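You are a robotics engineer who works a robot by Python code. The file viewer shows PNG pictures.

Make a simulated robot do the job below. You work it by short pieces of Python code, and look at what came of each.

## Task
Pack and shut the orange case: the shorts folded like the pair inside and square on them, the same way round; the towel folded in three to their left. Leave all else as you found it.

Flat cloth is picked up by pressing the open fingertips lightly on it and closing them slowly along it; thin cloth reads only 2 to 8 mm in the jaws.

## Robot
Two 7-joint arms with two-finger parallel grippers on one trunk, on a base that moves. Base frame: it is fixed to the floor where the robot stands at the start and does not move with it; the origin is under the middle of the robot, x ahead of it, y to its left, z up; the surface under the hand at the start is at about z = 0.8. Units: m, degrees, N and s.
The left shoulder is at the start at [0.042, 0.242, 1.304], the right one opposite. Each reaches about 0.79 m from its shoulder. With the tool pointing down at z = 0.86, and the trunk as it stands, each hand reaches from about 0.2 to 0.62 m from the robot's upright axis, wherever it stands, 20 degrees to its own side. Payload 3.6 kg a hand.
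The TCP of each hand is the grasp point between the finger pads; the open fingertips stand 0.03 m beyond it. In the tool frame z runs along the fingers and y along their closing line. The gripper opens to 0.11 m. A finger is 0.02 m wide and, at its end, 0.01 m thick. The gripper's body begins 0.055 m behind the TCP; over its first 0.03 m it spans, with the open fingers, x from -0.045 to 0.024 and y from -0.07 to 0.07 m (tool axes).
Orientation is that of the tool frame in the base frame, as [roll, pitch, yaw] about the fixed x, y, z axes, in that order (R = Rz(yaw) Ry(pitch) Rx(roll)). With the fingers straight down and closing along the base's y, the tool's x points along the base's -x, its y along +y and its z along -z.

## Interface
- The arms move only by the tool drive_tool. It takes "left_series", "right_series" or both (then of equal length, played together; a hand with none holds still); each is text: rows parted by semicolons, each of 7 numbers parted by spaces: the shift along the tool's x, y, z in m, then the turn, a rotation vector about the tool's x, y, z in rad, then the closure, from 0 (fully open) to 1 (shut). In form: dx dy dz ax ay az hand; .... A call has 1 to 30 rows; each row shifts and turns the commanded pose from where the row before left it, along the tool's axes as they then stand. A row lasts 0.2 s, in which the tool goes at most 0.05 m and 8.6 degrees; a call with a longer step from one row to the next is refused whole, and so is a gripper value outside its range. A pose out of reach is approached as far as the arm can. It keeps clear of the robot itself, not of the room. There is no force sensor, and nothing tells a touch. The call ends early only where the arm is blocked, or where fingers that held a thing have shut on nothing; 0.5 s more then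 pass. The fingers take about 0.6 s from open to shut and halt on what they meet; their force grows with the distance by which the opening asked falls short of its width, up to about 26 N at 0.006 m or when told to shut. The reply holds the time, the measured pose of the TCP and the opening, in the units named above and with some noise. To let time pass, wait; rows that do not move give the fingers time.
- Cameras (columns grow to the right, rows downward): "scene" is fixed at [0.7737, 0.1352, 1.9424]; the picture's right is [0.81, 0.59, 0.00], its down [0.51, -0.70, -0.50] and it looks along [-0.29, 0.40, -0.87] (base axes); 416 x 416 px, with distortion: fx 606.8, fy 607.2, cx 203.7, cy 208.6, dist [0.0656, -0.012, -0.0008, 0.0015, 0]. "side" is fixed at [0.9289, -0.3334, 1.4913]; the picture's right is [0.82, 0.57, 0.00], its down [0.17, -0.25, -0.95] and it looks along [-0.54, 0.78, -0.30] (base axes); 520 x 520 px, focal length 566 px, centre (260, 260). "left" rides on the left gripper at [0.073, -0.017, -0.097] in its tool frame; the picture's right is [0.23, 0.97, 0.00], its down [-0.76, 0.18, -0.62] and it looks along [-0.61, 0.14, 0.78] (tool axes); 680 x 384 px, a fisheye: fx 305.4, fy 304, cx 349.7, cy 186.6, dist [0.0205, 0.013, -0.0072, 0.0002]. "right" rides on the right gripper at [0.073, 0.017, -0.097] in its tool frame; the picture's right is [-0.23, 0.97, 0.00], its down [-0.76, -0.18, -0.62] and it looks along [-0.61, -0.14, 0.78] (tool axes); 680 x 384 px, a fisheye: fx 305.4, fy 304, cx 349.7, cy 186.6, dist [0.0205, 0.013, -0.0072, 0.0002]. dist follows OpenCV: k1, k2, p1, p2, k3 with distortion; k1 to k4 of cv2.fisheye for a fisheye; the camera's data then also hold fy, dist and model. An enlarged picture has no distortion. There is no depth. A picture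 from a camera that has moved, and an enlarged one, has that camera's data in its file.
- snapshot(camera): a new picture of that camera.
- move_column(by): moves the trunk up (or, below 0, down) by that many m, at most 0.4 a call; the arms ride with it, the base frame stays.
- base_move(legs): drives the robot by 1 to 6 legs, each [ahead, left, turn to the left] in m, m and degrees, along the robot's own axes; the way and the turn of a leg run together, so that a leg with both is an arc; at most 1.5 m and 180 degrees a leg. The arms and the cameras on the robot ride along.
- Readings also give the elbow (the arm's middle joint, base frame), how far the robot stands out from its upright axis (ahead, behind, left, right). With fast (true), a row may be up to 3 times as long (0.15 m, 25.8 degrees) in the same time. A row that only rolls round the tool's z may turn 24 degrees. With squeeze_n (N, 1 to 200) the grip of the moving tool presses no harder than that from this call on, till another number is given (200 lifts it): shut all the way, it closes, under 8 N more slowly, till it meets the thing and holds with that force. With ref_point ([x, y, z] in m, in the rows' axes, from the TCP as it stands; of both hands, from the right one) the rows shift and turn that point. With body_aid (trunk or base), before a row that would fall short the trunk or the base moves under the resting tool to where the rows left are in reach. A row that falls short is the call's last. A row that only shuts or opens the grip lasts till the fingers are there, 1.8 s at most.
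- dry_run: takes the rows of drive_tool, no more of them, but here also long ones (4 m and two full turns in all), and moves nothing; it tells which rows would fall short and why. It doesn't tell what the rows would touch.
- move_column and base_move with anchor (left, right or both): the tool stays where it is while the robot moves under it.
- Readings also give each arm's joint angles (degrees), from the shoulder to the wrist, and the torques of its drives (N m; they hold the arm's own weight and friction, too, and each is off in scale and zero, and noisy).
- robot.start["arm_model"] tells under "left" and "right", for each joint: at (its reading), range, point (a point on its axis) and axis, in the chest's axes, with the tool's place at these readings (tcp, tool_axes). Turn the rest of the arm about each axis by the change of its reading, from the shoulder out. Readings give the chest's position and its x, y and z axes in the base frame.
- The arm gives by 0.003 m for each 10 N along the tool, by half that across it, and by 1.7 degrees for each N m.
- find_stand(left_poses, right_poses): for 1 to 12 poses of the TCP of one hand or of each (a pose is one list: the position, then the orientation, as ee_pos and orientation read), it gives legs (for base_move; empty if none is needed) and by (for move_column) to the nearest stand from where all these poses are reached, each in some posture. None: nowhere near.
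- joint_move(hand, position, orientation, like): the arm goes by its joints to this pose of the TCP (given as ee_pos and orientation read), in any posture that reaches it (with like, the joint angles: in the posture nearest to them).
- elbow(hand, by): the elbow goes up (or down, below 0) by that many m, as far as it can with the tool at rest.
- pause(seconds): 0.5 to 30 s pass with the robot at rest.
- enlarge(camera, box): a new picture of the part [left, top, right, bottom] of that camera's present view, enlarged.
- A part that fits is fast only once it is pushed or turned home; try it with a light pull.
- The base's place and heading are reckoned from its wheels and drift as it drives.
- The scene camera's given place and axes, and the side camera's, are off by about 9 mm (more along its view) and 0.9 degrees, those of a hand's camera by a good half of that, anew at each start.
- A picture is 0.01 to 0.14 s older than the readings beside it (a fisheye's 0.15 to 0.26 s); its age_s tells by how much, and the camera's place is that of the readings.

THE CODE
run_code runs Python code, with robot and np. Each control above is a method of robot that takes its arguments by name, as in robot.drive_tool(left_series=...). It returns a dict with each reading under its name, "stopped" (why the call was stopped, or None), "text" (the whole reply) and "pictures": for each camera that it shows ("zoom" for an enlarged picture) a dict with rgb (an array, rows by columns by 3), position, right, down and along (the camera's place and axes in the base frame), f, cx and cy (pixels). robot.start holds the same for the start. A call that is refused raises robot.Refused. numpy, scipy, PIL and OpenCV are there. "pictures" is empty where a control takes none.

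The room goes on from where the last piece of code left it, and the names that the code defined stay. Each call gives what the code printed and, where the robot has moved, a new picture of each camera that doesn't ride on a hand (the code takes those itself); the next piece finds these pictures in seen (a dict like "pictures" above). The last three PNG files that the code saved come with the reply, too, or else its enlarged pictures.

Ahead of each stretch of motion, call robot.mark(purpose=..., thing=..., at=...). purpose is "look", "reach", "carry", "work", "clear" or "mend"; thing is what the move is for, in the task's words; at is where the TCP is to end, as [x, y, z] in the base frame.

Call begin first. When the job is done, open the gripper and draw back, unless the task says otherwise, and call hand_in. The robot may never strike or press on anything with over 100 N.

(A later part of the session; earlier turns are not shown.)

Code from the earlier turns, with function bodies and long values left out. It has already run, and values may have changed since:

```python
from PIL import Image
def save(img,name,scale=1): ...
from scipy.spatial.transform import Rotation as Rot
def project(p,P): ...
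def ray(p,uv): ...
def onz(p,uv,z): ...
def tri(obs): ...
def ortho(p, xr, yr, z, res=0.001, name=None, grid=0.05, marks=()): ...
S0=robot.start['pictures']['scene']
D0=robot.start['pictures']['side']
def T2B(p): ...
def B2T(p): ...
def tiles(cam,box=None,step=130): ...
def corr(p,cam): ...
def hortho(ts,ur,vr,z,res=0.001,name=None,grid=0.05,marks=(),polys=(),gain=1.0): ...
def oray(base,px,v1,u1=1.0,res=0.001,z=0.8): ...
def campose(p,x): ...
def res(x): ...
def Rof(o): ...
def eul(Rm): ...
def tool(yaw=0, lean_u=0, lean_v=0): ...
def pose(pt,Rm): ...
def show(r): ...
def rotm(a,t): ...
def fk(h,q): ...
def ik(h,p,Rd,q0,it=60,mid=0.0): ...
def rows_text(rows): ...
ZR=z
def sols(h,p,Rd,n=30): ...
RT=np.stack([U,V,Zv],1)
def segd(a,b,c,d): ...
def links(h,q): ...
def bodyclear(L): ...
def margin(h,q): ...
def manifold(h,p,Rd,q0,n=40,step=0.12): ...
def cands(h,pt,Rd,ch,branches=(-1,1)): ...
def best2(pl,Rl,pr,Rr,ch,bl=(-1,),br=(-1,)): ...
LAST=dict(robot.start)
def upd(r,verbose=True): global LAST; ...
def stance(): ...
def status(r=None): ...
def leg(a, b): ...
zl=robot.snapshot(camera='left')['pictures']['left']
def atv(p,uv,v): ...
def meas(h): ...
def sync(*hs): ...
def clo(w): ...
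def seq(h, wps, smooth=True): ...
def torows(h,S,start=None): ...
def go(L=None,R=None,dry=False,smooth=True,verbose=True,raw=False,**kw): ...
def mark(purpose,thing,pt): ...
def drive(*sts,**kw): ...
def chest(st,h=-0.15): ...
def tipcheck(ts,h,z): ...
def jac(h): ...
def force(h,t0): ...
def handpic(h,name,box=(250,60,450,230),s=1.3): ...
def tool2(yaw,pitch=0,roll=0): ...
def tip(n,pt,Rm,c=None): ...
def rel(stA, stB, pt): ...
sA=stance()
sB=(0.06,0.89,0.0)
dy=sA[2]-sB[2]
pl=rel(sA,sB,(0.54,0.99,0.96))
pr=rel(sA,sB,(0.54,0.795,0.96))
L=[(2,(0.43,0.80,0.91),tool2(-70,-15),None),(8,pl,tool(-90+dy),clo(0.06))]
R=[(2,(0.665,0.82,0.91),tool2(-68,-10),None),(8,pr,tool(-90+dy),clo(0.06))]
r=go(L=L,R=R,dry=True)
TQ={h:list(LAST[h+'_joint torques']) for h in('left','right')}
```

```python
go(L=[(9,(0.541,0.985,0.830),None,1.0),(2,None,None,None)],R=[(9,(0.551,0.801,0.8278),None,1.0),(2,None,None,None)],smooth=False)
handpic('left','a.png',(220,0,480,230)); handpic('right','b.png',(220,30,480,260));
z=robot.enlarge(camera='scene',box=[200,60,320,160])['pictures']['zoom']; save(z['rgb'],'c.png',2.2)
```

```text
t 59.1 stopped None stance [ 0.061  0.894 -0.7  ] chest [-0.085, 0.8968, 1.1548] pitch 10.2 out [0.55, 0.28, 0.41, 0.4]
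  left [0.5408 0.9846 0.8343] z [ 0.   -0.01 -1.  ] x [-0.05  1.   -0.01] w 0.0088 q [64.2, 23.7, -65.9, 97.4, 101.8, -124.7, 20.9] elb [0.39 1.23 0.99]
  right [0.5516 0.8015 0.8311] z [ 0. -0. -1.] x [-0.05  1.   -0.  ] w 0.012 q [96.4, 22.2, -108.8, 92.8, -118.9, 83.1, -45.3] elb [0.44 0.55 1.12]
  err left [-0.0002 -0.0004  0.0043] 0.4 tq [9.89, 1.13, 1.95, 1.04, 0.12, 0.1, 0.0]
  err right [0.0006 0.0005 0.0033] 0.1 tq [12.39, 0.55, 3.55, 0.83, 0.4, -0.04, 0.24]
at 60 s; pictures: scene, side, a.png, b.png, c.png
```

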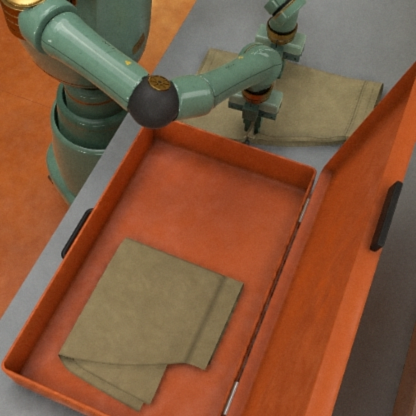

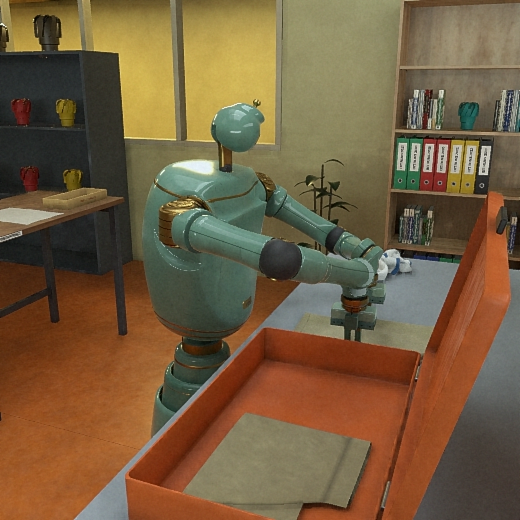

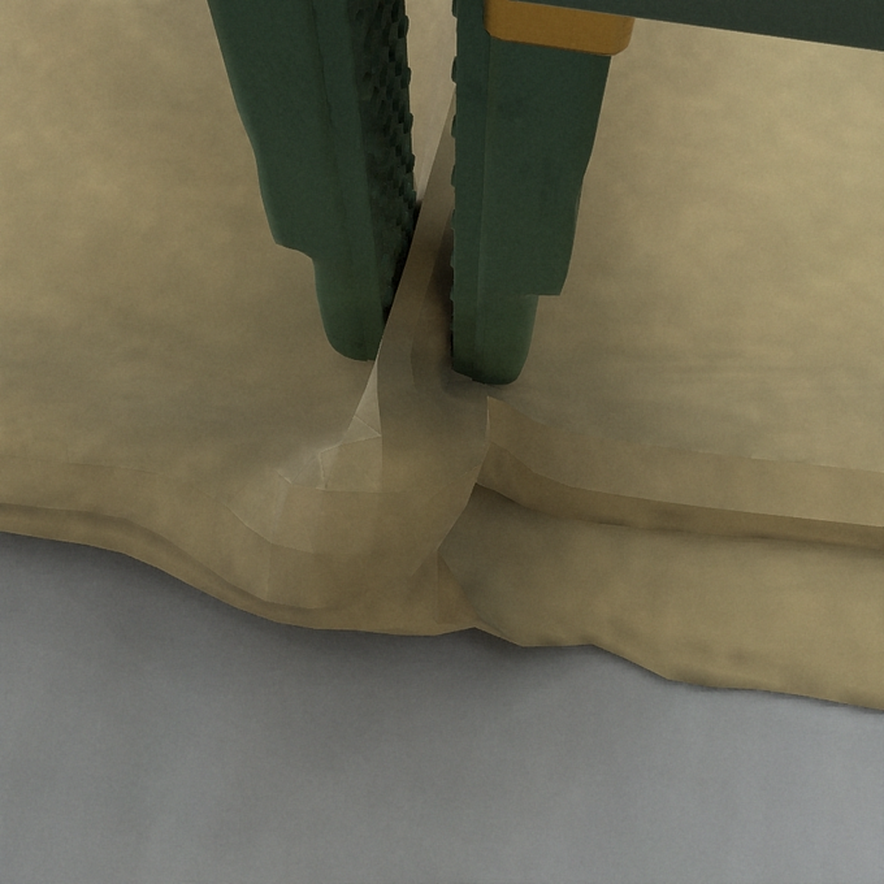

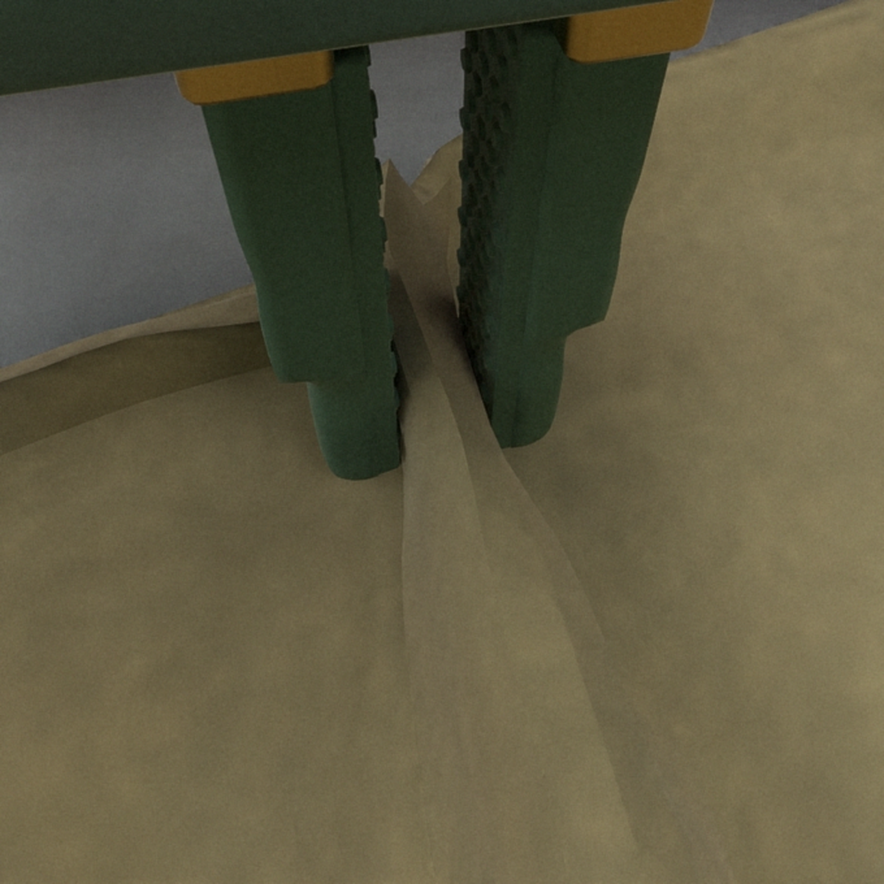

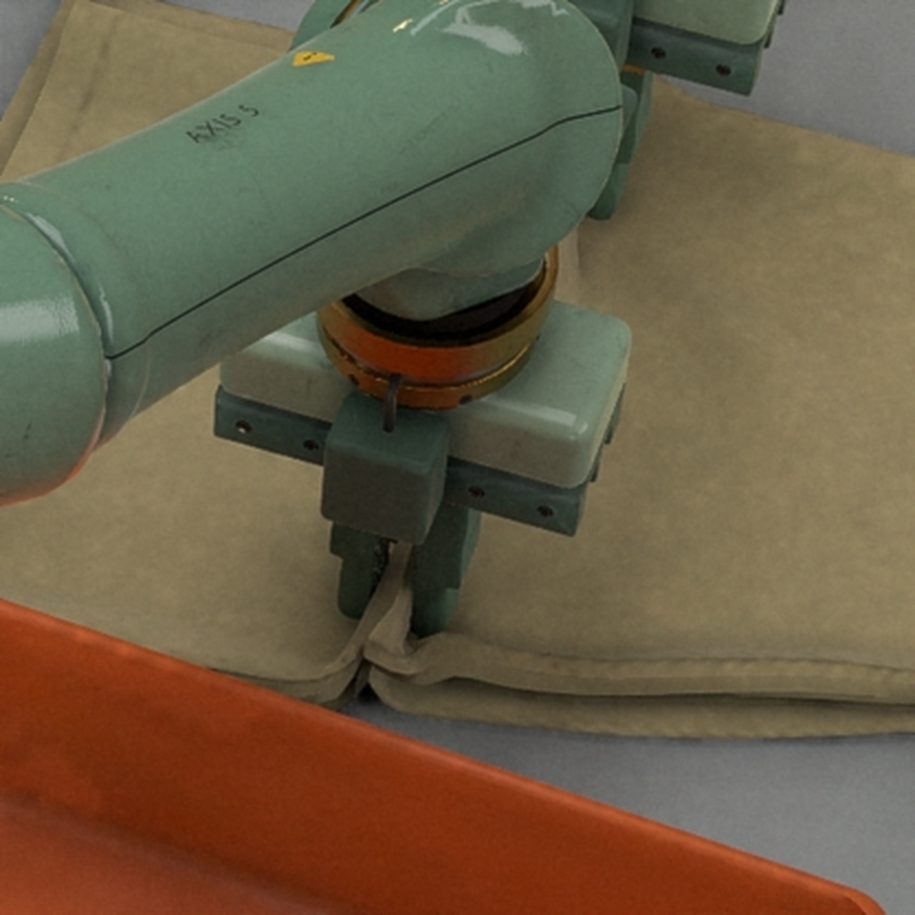

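```python
mark('carry','shorts',[0.415,0.36,0.865])
go(L=[(2,(0.541,0.985,0.855),None,None),(4,(0.543,0.986,0.98),tool(-89),None)],R=[(2,(0.551,0.801,0.854),None,None),(4,(0.547,0.801,0.98),tool(-89),None)])
z=robot.enlarge(camera='side',box=[280,240,430,370])['pictures']['zoom']; save(z['rgb'],'a.png',2)
z=robot.enlarge(camera='scene',box=[190,30,370,170])['pictures']['zoom']; save(z['rgb'],'b.png',2.2)
```

```text
t 62.0 stopped None stance [ 0.061  0.894 -0.7  ] chest [-0.0836, 0.897, 1.1548] pitch 10.3 out [0.55, 0.28, 0.42, 0.42]
  left [0.5432 0.9856 0.98  ] z [-0.  0. -1.] x [-0.02  1.    0.  ] w 0.0085 q [87.0, 25.9, -69.8, 102.0, 131.3, -135.0, 34.7] elb [0.43 1.24 1.1 ]
  right [0.5478 0.8011 0.98  ] z [-0.  0. -1.] x [-0.02  1.    0.  ] w 0.0118 q [112.9, 25.4, -102.7, 99.5, -109.3, 97.1, -49.0] elb [0.43 0.54 1.21]
  err left [ 0.0002 -0.0004  0.    ] 0.1 tq [15.79, 0.87, 6.24, 0.91, -0.28, -0.13, -0.06]
  err right [0.0008 0.0001 0.    ] 0.2 tq [15.72, 0.96, 6.24, -1.13, 0.07, -0.09, 0.23]
at 63 s; pictures: scene, side, a.png, b.png
```

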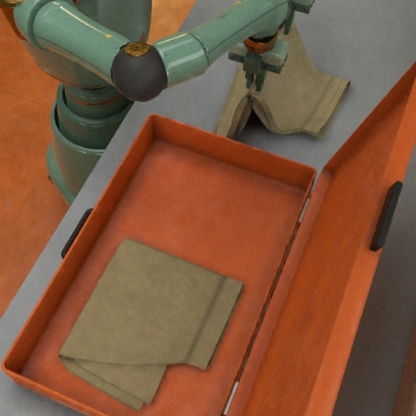

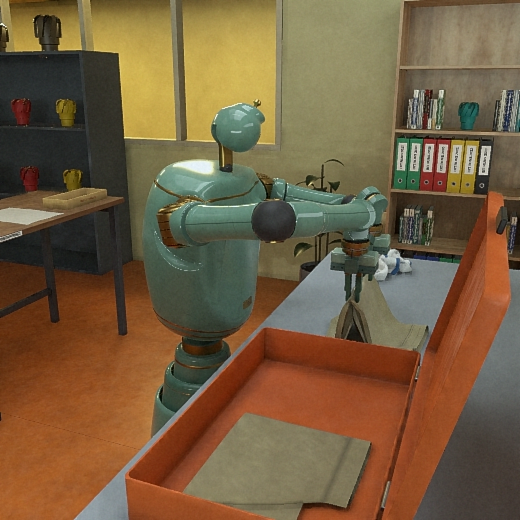

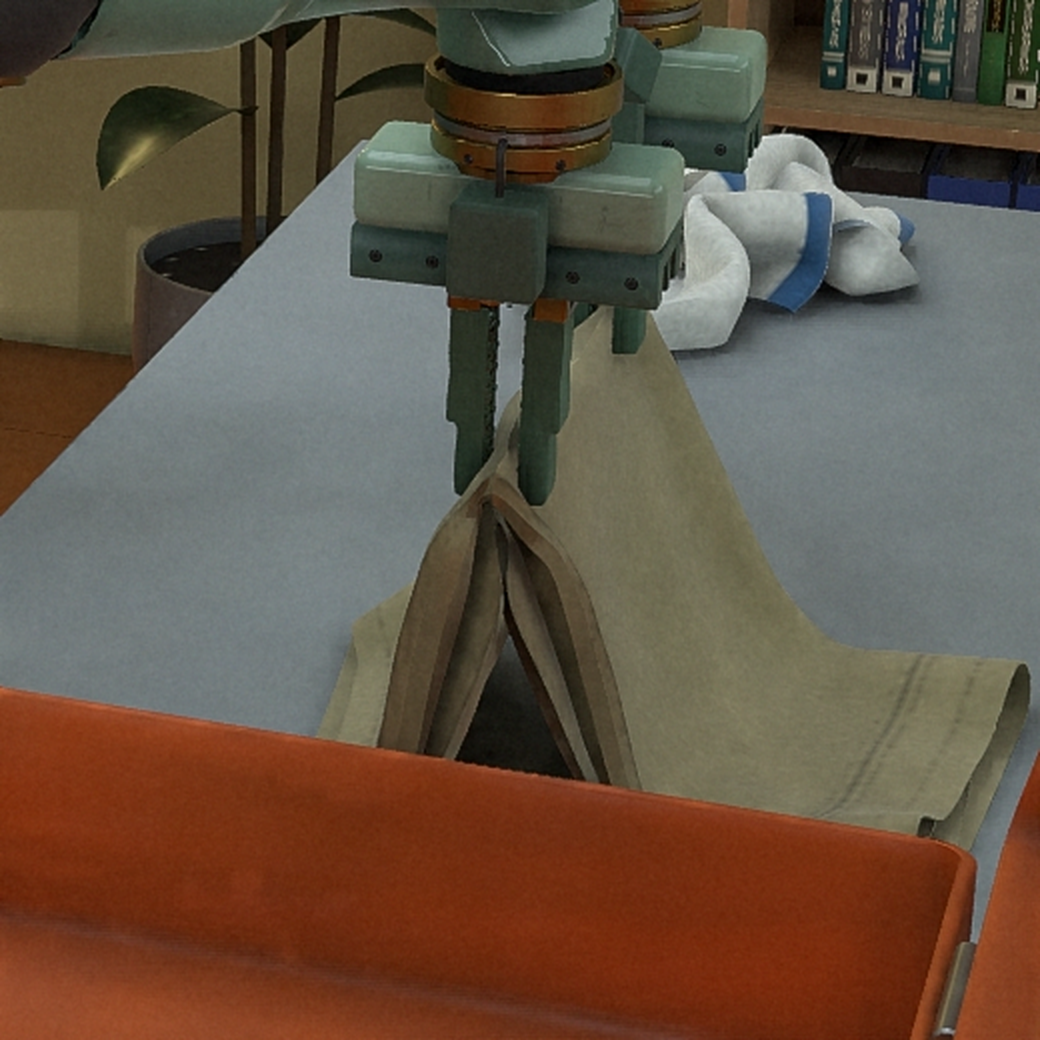

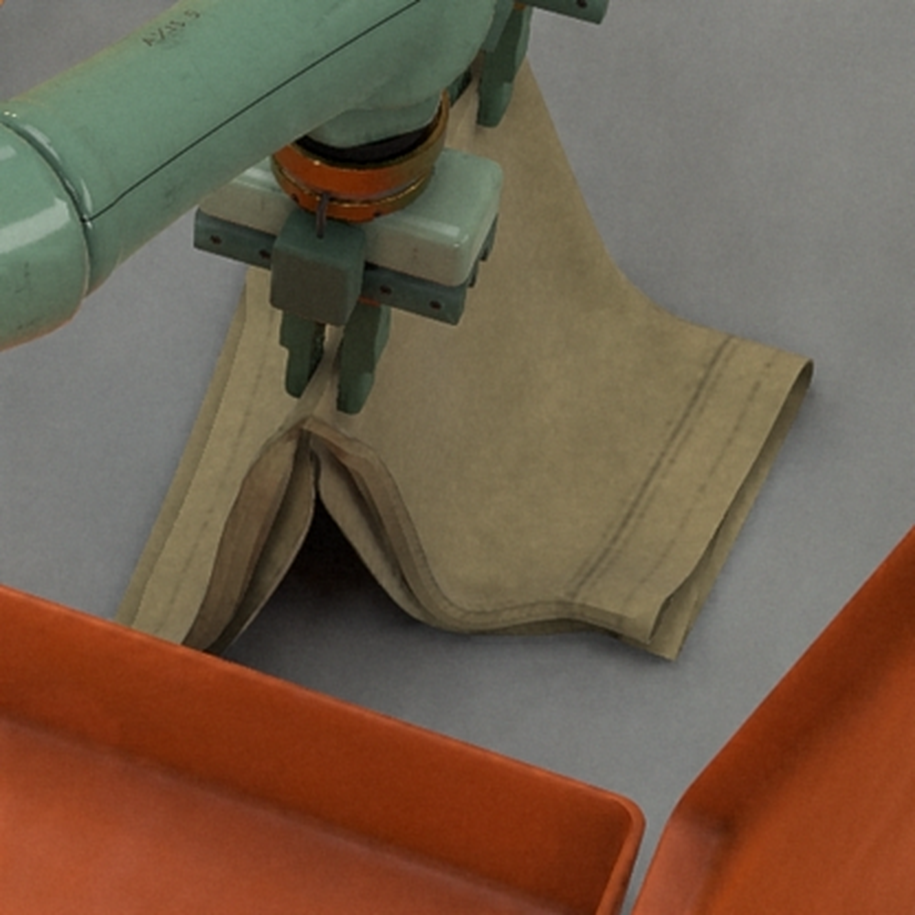

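```python
print('leg foot',B2T(onz(corr(zl,'left'),(311,65),0)).round(3), 'table right corner',B2T(onz(corr(ZR,'right'),(540/1.6,447/1.6),0.8)).round(3),'far right',B2T(onz(corr(ZR,'right'),(698/1.6,915/1.6),0.8)).round(3))
# lid geometry from the first pictures
S=corr(S0,'scene'); D=corr(D0,'side')
for nm,a,b in [('tab left end top',(1203/3,546/3),(1262/2.5,517/2.5)),('tab right end',(1125/3,752/3),(1247/2.5,583/2.5))]:
    X,e=tri([(S,a),(D,b)]); print(nm,B2T(X).round(3),np.round(e,4))
print('lid left top corner',atv(D,(1222/2.5,480/2.5),0.686).round(3),atv(D,(1255/2.5,484/2.5),0.686).round(3))
print('lid right top corner',atv(D,(1218/2.5,740/2.5),0.075).round(3),atv(D,(1276/2.5,750/2.5),0.075).round(3))
for hh in (-0.10,-0.05,0.0):
    for nm,u,z,le in [('carry',0.56,1.22,0),('touch',0.675,1.11,10),('mid',0.55,1.0,15),('end',0.415,0.87,15)]:
        b=best2((u,0.372,z),tool(-90,le),(u,0.187,z),tool(-90,le),chest((0.05,0.33,0),hh),(-1,),(1,))
        print(hh,nm,None if not b else (round(b[0],3),np.degrees(b[2][0]).round(0),np.degrees(b[3][0]).round(0)))
```

```text
leg foot [0.28  1.666 0.   ] table right corner [ 0.256 -0.012  0.8  ] far right [ 1.013 -0.026  0.8  ]
tab left end top [0.854 0.428 1.297] [0.0012 0.0012]
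tab right end [0.849 0.332 1.277] [0.0008 0.0008]
lid left top corner [0.83  0.686 1.273] [0.855 0.686 1.272]
lid right top corner [0.838 0.075 1.271] [0.86  0.075 1.27 ]
-0.1 carry (np.float64(0.021), array([ 120.,   11.,  -85.,   70.,  158., -134.,   22.]), array([ 119.,   27.,  -83.,   80., -127.,  139.,  -86.]))
-0.1 touch (np.float64(0.055), array([  96.,    1.,  -63.,   51.,  110., -129.,    1.]), array([ 123.,   16., -119.,   64.,  -92.,   89.,  -76.]))
-0.1 mid (np.float64(0.055), array([  81.,   18.,  -74.,  100.,  105., -124.,   28.]), array([ 125.,   28., -128.,  110., -108.,   66.,  -30.]))
-0.1 end (np.float64(0.042), array([  64.,   22.,  -87.,  120.,   84., -121.,   45.]), array([ 107.,   28., -134.,  131., -148.,   71.,    6.]))
-0.05 carry (np.float64(0.053), array([ 106.,   11.,  -76.,   72.,  148., -138.,   26.]), array([ 110.,   27.,  -82.,   82., -128.,  133.,  -82.]))
-0.05 touch (np.float64(0.055), array([  91.,    0.,  -65.,   47.,  102., -119.,   -8.]), array([  96.,   18.,  -81.,   61., -137.,  110.,  -84.]))
-0.05 mid (np.float64(0.055), array([ 108.,   14., -118.,   95.,  104.,  -73.,   14.]), array([ 116.,   26., -130.,  105., -112.,   62.,  -28.]))
-0.05 end (np.float64(0.032), array([  58.,   22.,  -90.,  112.,   73., -110.,   36.]), array([  93.,   30., -130.,  122., -154.,   72.,   -0.]))
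0.0 carry (np.float64(0.055), array([  98.,   11.,  -77.,   72.,  139., -132.,   20.]), array([ 125.,   23., -119.,   83.,  -89.,   96.,  -70.]))
0.0 touch (np.float64(0.055), array([  85.,   -3.,  -68.,   39.,   96., -109.,  -17.]), array([  89.,   16.,  -81.,   55., -137.,  104.,  -84.]))
0.0 mid (np.float64(0.055), array([  69.,   16.,  -79.,   89.,   86., -106.,   13.]), array([  99.,   29., -120.,   98., -124.,   68.,  -32.]))
0.0 end (np.float64(0.03), array([ 53.,  20., -92., 103.,  64., -99.,  28.]), array([  86.,   26., -134.,  112., -155.,   64.,    4.]))
at 63 s; pictures: none, as the robot has not moved
```

```python
L=[(5,(0.555,0.986,1.10),tool(-90,5),None)]; R=[(5,(0.555,0.801,1.10),tool(-90,5),None)]
r=go(L=L,R=R,dry=True)
if 'every row' in r['text']:
    go(L=L,R=R); upd(robot.move_column(by=0.12)); sync()
    z=robot.enlarge(camera='side',box=[260,170,460,370])['pictures']['zoom']; save(z['rgb'],'a.png',2); ZS=corr(z,'side')
```

```text
DRY 5 rows, max step {'left': (np.float64(0.024), np.float64(1.0)), 'right': (np.float64(0.024), np.float64(1.0))} every row is in reach
t 64.3 stopped None stance [ 0.061  0.894 -0.7  ] chest [-0.0836, 0.897, 1.1548] pitch 10.3 out [0.55, 0.28, 0.42, 0.41]
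  left [0.5547 0.9856 1.0993] z [ 0.09 -0.01 -1.  ] x [-0.    1.   -0.01] w 0.0085 q [106.7, 25.6, -73.1, 97.5, 145.1, -136.3, 34.6] elb [0.44 1.24 1.19]
  right [0.5558 0.8012 1.0997] z [ 0.09 -0.   -1.  ] x [ 0.  1. -0.] w 0.0118 q [126.5, 24.7, -99.2, 95.5, -104.9, 107.1, -55.5] elb [0.41 0.54 1.28]
  err left [-0.0003 -0.0004 -0.0007] 0.3 tq [16.33, 1.0, 6.39, -1.34, -0.36, -0.21, -0.05]
  err right [ 0.0008  0.0002 -0.0003] 0.2 tq [15.64, 1.49, 5.88, -2.21, 0.01, -0.17, 0.25]
t 66.4 stopped None stance [ 0.061  0.894 -0.7  ] chest [-0.1171, 0.8896, 1.2739] pitch 4.7 out [0.55, 0.28, 0.41, 0.4]
  left [0.5561 0.9856 1.2184] z [ 0.09 -0.   -1.  ] x [-0.  1. -0.] w 0.0085 q [113.7, 24.4, -92.1, 88.5, 140.7, -115.1, 13.3] elb [0.39 1.23 1.37]
  right [0.5559 0.8007 1.2185] z [ 0.09  0.   -1.  ] x [0. 1. 0.] w 0.0118 q [122.1, 21.5, -104.1, 86.9, -101.2, 103.5, -60.7] elb [0.38 0.56 1.4 ]
at 67 s; pictures: scene, side, a.png
```

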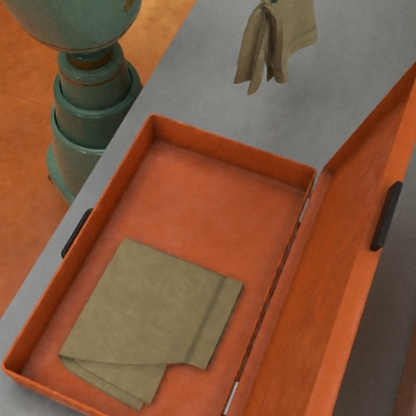

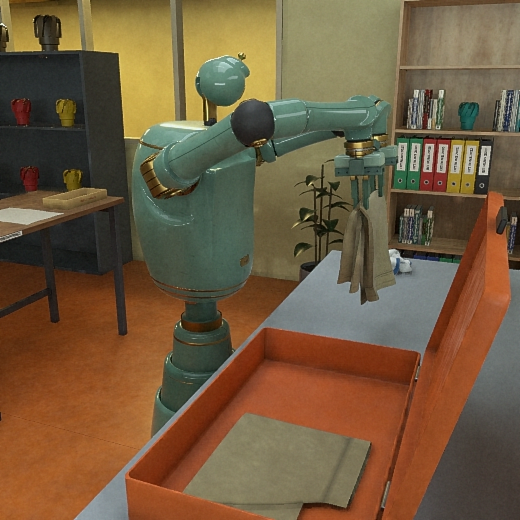

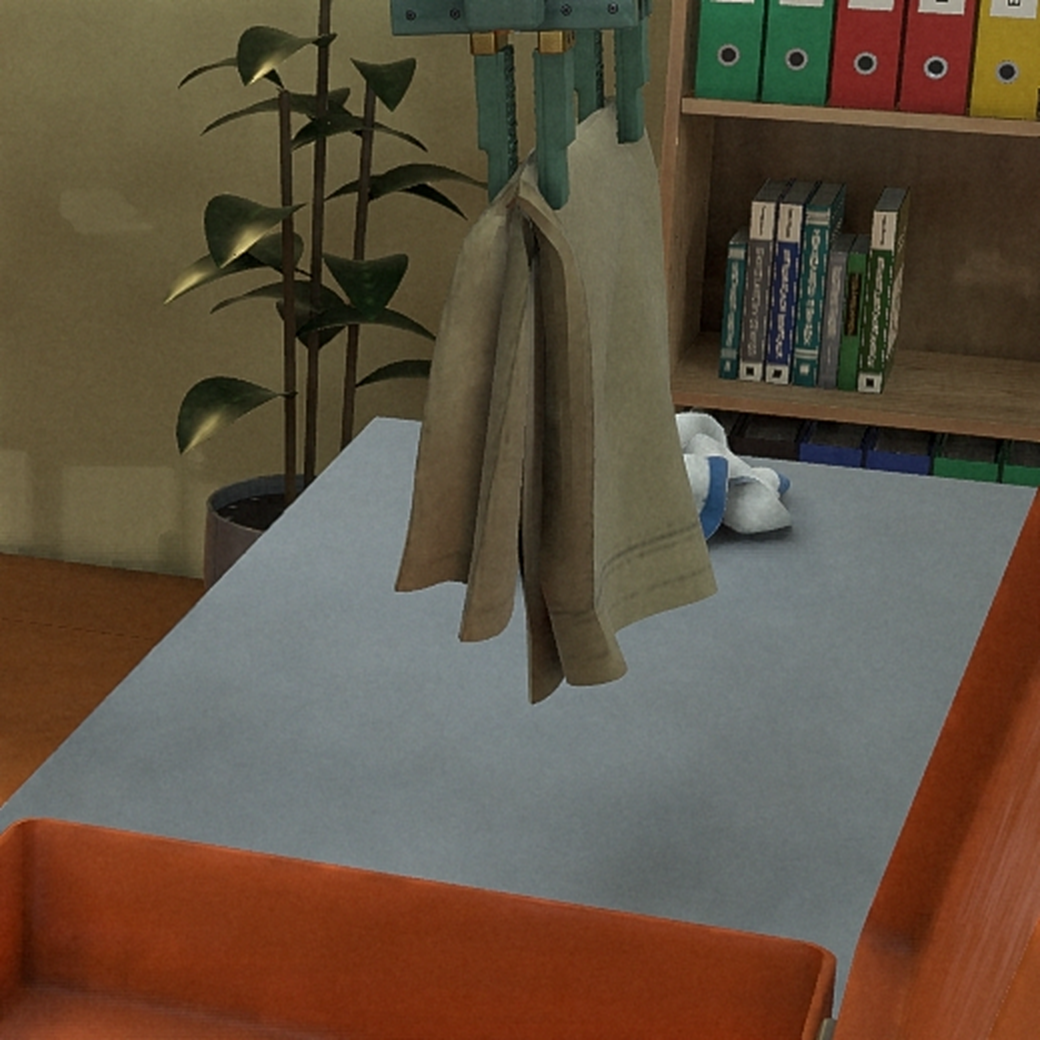

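```python
drive((0.055,0.335,0.0))
z=robot.enlarge(camera='side',box=[180,180,480,500])['pictures']['zoom']; save(z['rgb'],'a.png',2); ZS=corr(z,'side')
TLx=tiles('left',[60,0,680,280],160); TRx=tiles('right',[0,0,620,280],160)
hortho(TLx,(0.28,0.80),(0.02,0.75),0.82,0.0007,'b.png')
hortho(TRx,(0.28,0.80),(0.02,0.75),0.82,0.0007,'c.png');
```

```text
t 72.2 stopped None stance [ 0.051  0.33  -0.2  ] chest [0.0035, 0.3395, 1.2739] pitch 4.7 out [0.55, 0.28, 0.41, 0.4]
  left [0.5462 0.4249 1.2193] z [ 0.09 -0.   -1.  ] x [-0.01  1.   -0.  ] w 0.0085 q [113.8, 24.5, -92.0, 88.7, 140.7, -115.1, 13.3] elb [0.38 0.67 1.37]
  right [0.5476 0.2402 1.2195] z [ 0.09  0.   -1.  ] x [-0.  1.  0.] w 0.0118 q [122.1, 21.4, -104.1, 86.8, -101.2, 103.5, -60.8] elb [ 0.37 -0.    1.4 ]
at 73 s; pictures: scene, side, a.png, b.png, c.png
```

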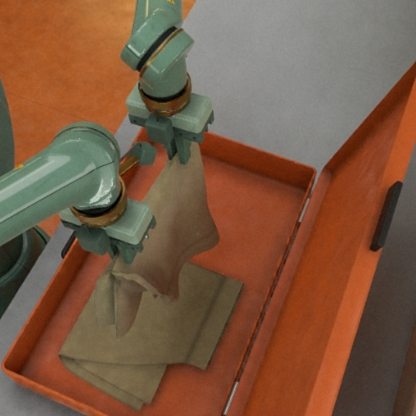

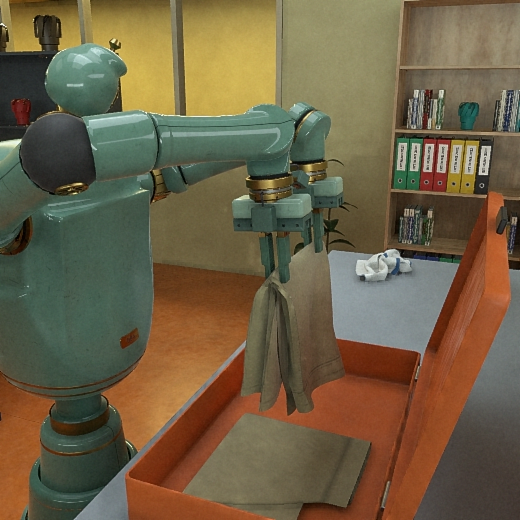

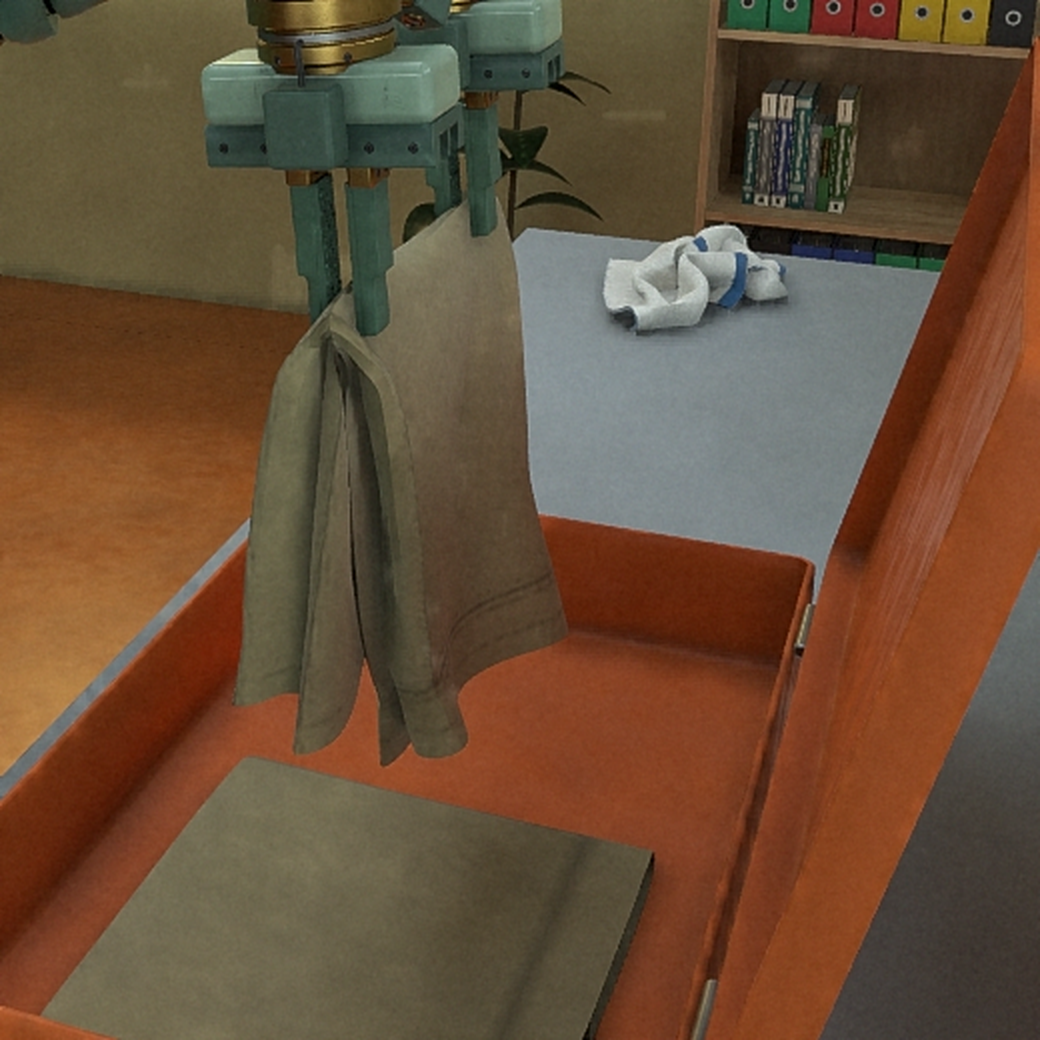

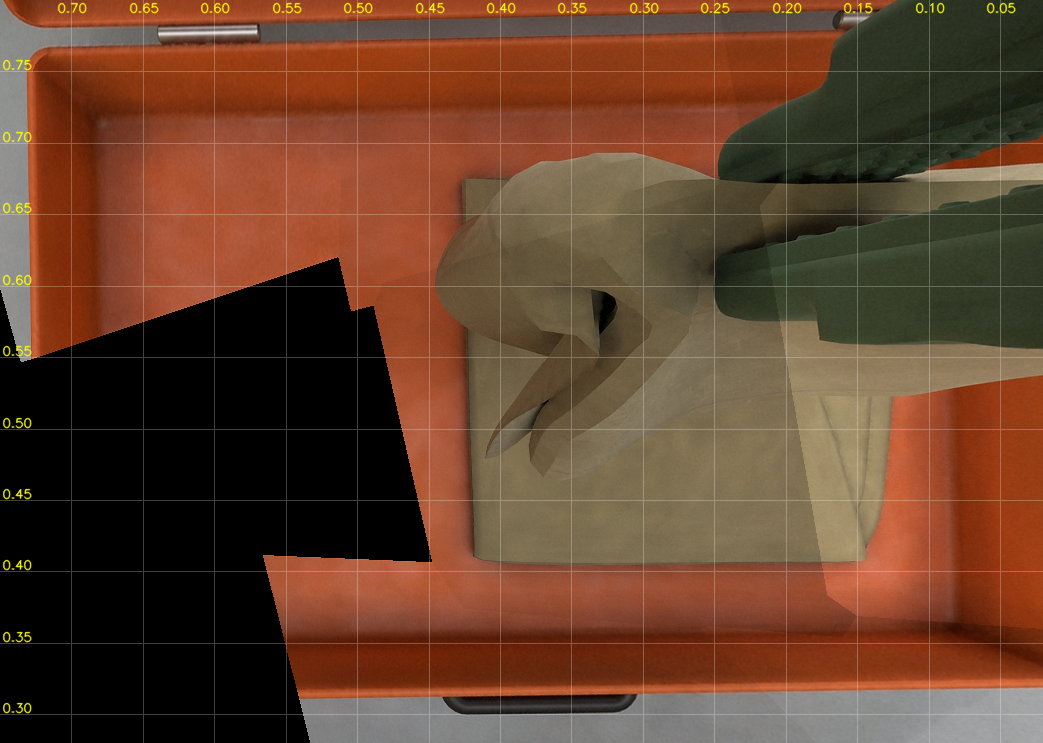

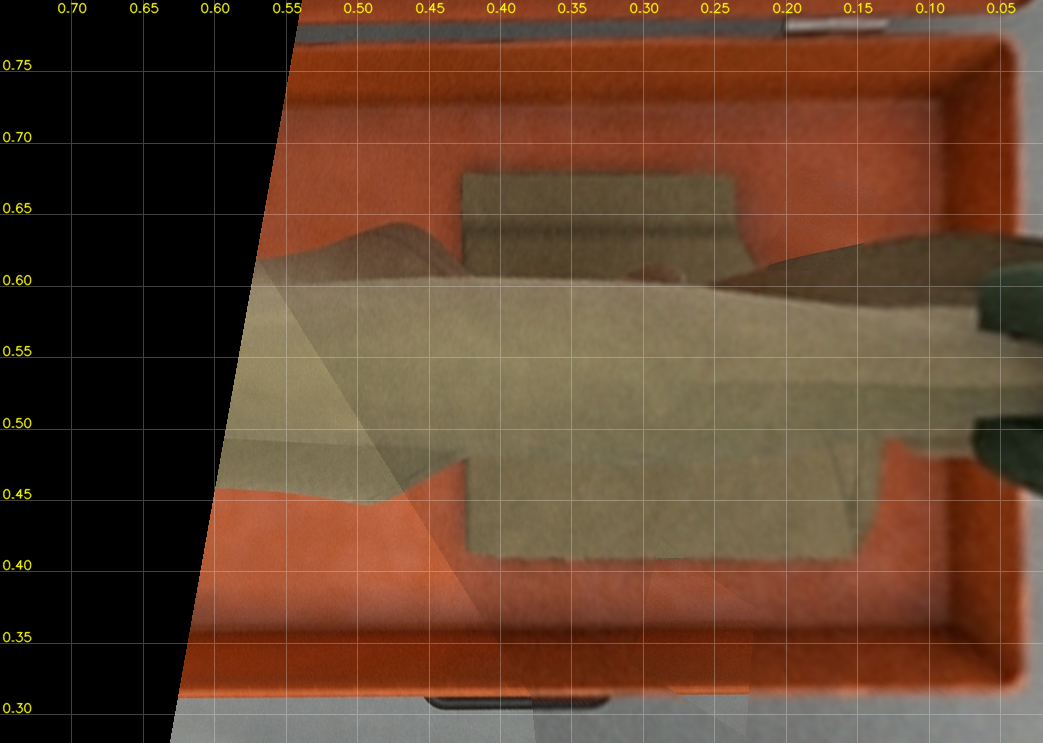

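```python
def gridpic(z,name,s=2.0,step=50):
    im=np.array(Image.fromarray(z['rgb']).resize((int(z['rgb'].shape[1]*s),int(z['rgb'].shape[0]*s)),Image.LANCZOS))
    Image.fromarray(im).save(name)
zs=robot.enlarge(camera='scene',box=[70,130,280,350])['pictures']['zoom']; gridpic(zs,'a.png',2.5); zs=corr(zs,'scene')
zd=robot.enlarge(camera='side',box=[220,230,380,430])['pictures']['zoom']; gridpic(zd,'b.png',2); zd=corr(zd,'side')
handpic('left','c.png',(170,0,530,260));
```

```text
at 73 s; pictures: a.png, b.png, c.png
```

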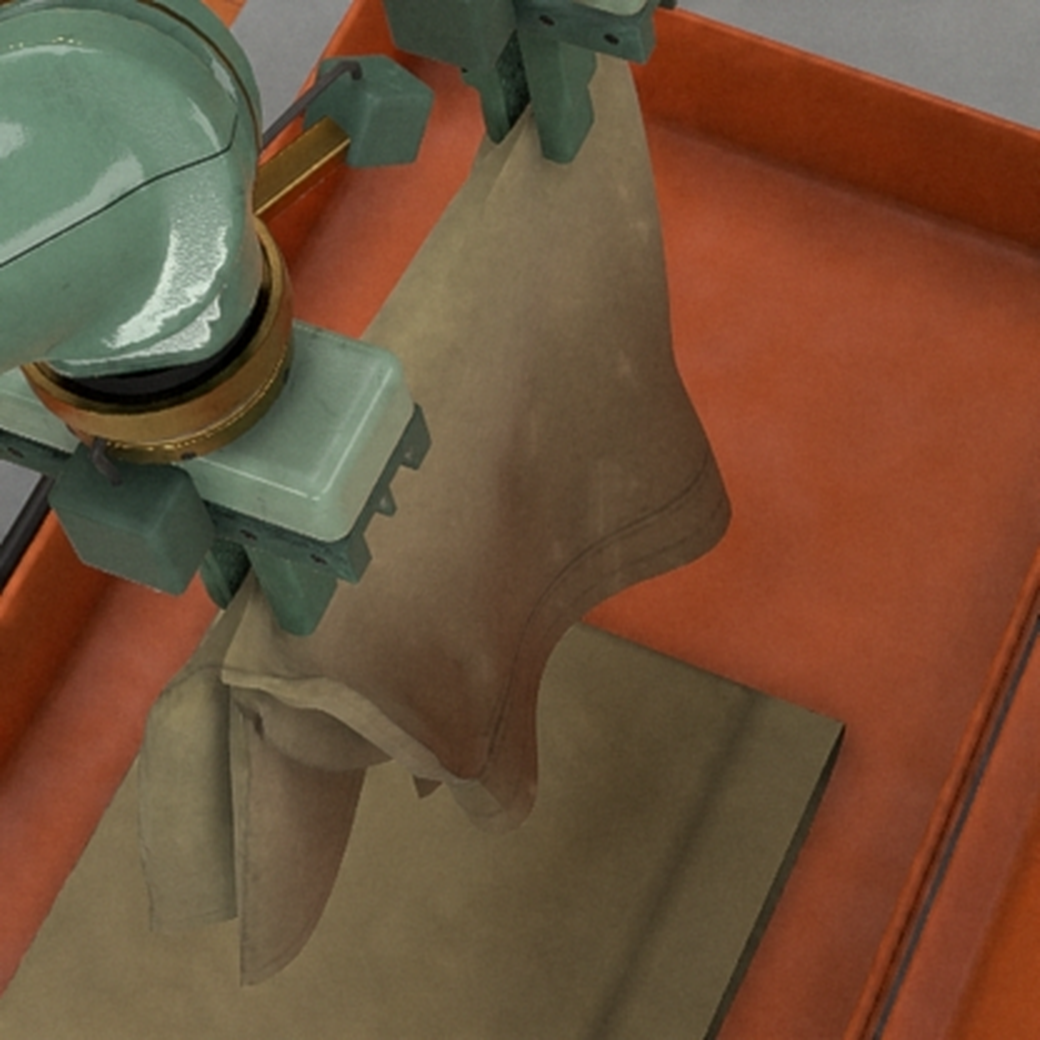

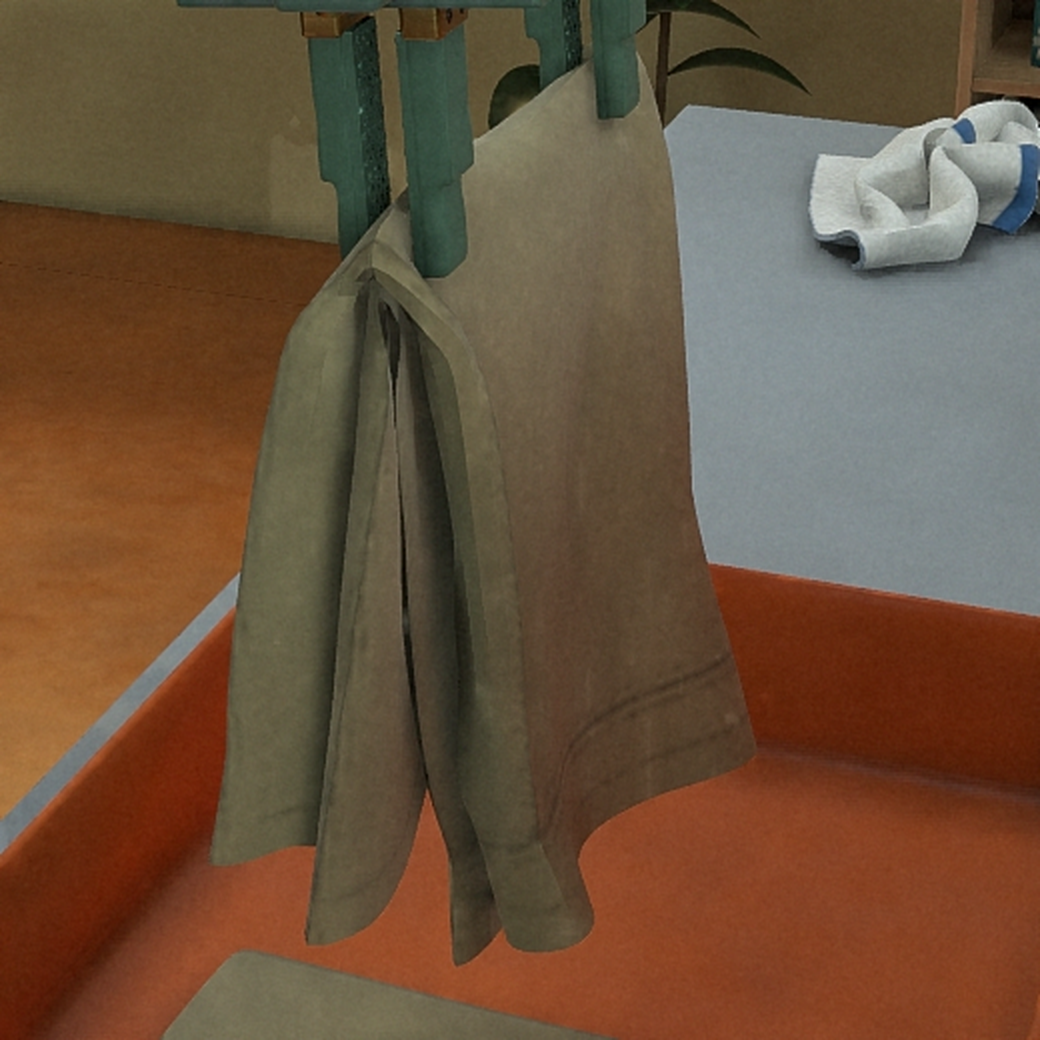

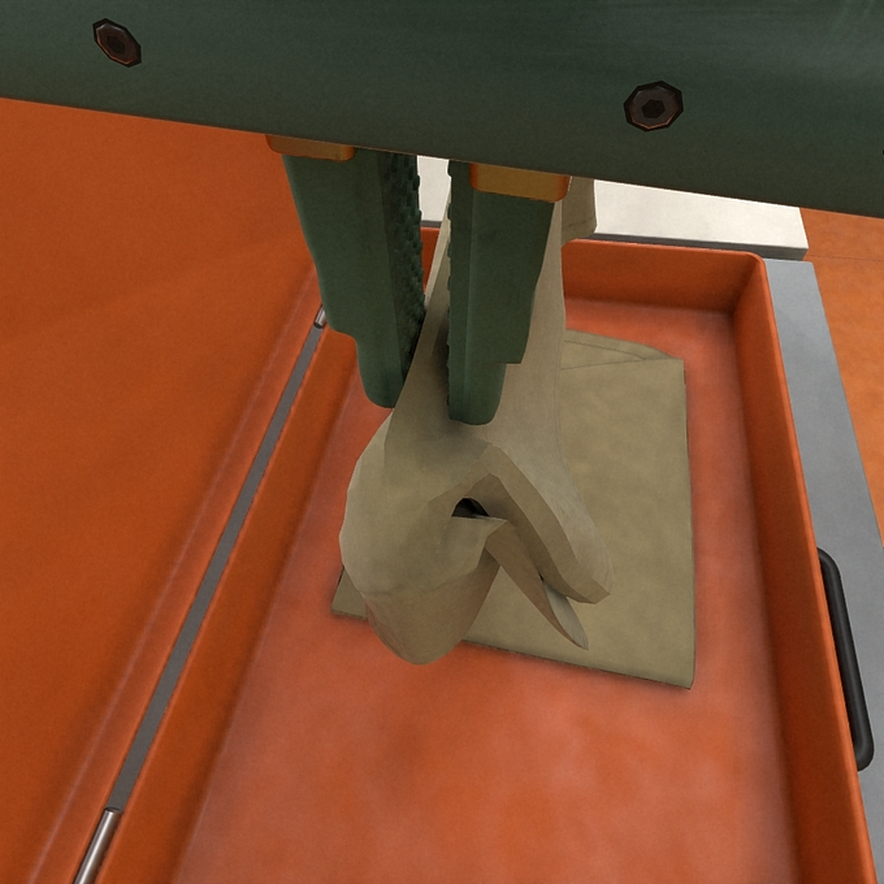

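```python
for nm,a,b in [('outer leg corner',(153,932),(213,862)),('inner leg corner',(243,985),(309,942)),('waist under corner',(422,798),(456,965)),('waist top corner',(480,825),(520,948)),('waist fold',(730,520),(755,750)),('R far tip',(300,634),(440,276)),('L far tip',(560,162),(615,118))]:
    X,e=tri([(zs,np.array(a)/2.5),(zd,np.array(b)/2)]); print(nm,B2T(X).round(3),np.round(e,4))
for h in('left','right'):
    P,Rm=meas(h); print(h,P+RT.T@Rm@np.array([0,0.011,0.03]),P+RT.T@Rm@np.array([0,-0.011,0.03]))
```

```text
outer leg corner [0.506 0.173 1.023] [0.0002 0.0002]
inner leg corner [0.536 0.173 1.002] [0.0001 0.0001]
waist under corner [0.546 0.281 0.931] [0.0003 0.0003]
waist top corner [0.573 0.275 0.948] [0.0021 0.0021]
waist fold [0.612 0.427 0.95 ] [0. 0.]
R far tip [0.556 0.226 1.198] [0.0011 0.0011]
L far tip [0.557 0.407 1.194] [0.0006 0.0006]
left [0.55993227 0.42493756 1.19044451] [0.53802691 0.42477754 1.18841237]
right [0.56125952 0.24028235 1.19059678] [0.53934664 0.24025093 1.18864112]
at 73 s; pictures: none, as the robot has not moved
```

```python
VL,VR=0.376,0.191
def both(wps):
    return dict(L=[tip(n,(u,VL,z),tool(-90,le),c) for n,u,z,le,c in wps],R=[tip(n,(u+0.002,VR,z),tool(-90,le),c) for n,u,z,le,c in wps])
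a=both([(3,0.60,1.15,8,None),(2,0.635,1.11,10,None),(2,0.662,1.095,12,None),(2,0.670,1.09,12,None)])
full=both([(3,0.60,1.15,8,None),(2,0.635,1.11,10,None),(2,0.662,1.095,12,None),(2,0.670,1.09,12,None),(8,0.48,0.905,20,None),(3,0.42,0.865,20,None)])
r=go(**full,dry=True)
if 'every row' in r['text']:
    go(**a)
    zs=robot.enlarge(camera='scene',box=[70,180,330,416])['pictures']['zoom']; gridpic(zs,'a.png',2.5)
    zd=robot.enlarge(camera='side',box=[230,290,440,520])['pictures']['zoom']; gridpic(zd,'b.png',2)
    handpic('left','c.png',(170,0,530,260));
```

```text
DRY 20 rows, max step {'left': (np.float64(0.034), np.float64(1.0)), 'right': (np.float64(0.034), np.float64(1.0))} every row is in reach
t 75.6 stopped None stance [ 0.051  0.33  -0.2  ] chest [0.0039, 0.3391, 1.2742] pitch 4.7 out [0.66, 0.28, 0.32, 0.39]
  left [0.6639 0.3753 1.1193] z [ 0.21 -0.   -0.98] x [-0.  1. -0.] w 0.0084 q [97.8, 6.6, -89.1, 55.8, 114.8, -102.6, -8.1] elb [0.41 0.58 1.29]
  right [0.6656 0.1905 1.1193] z [ 0.21 -0.01 -0.98] x [ 0.    1.   -0.01] w 0.0118 q [107.9, 18.2, -108.5, 65.3, -107.2, 88.4, -70.5] elb [0.4  0.01 1.33]
  err left [ 0.0001 -0.0007 -0.    ] 0.2 tq [20.14, 1.96, 4.52, -0.71, -0.51, -0.11, -0.03]
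  err right [-0.0002 -0.0005 -0.    ] 0.4 tq [19.99, 1.81, 5.42, -1.81, -0.1, -0.27, 0.22]
at 77 s; pictures: scene, side, a.png, b.png, c.png
```

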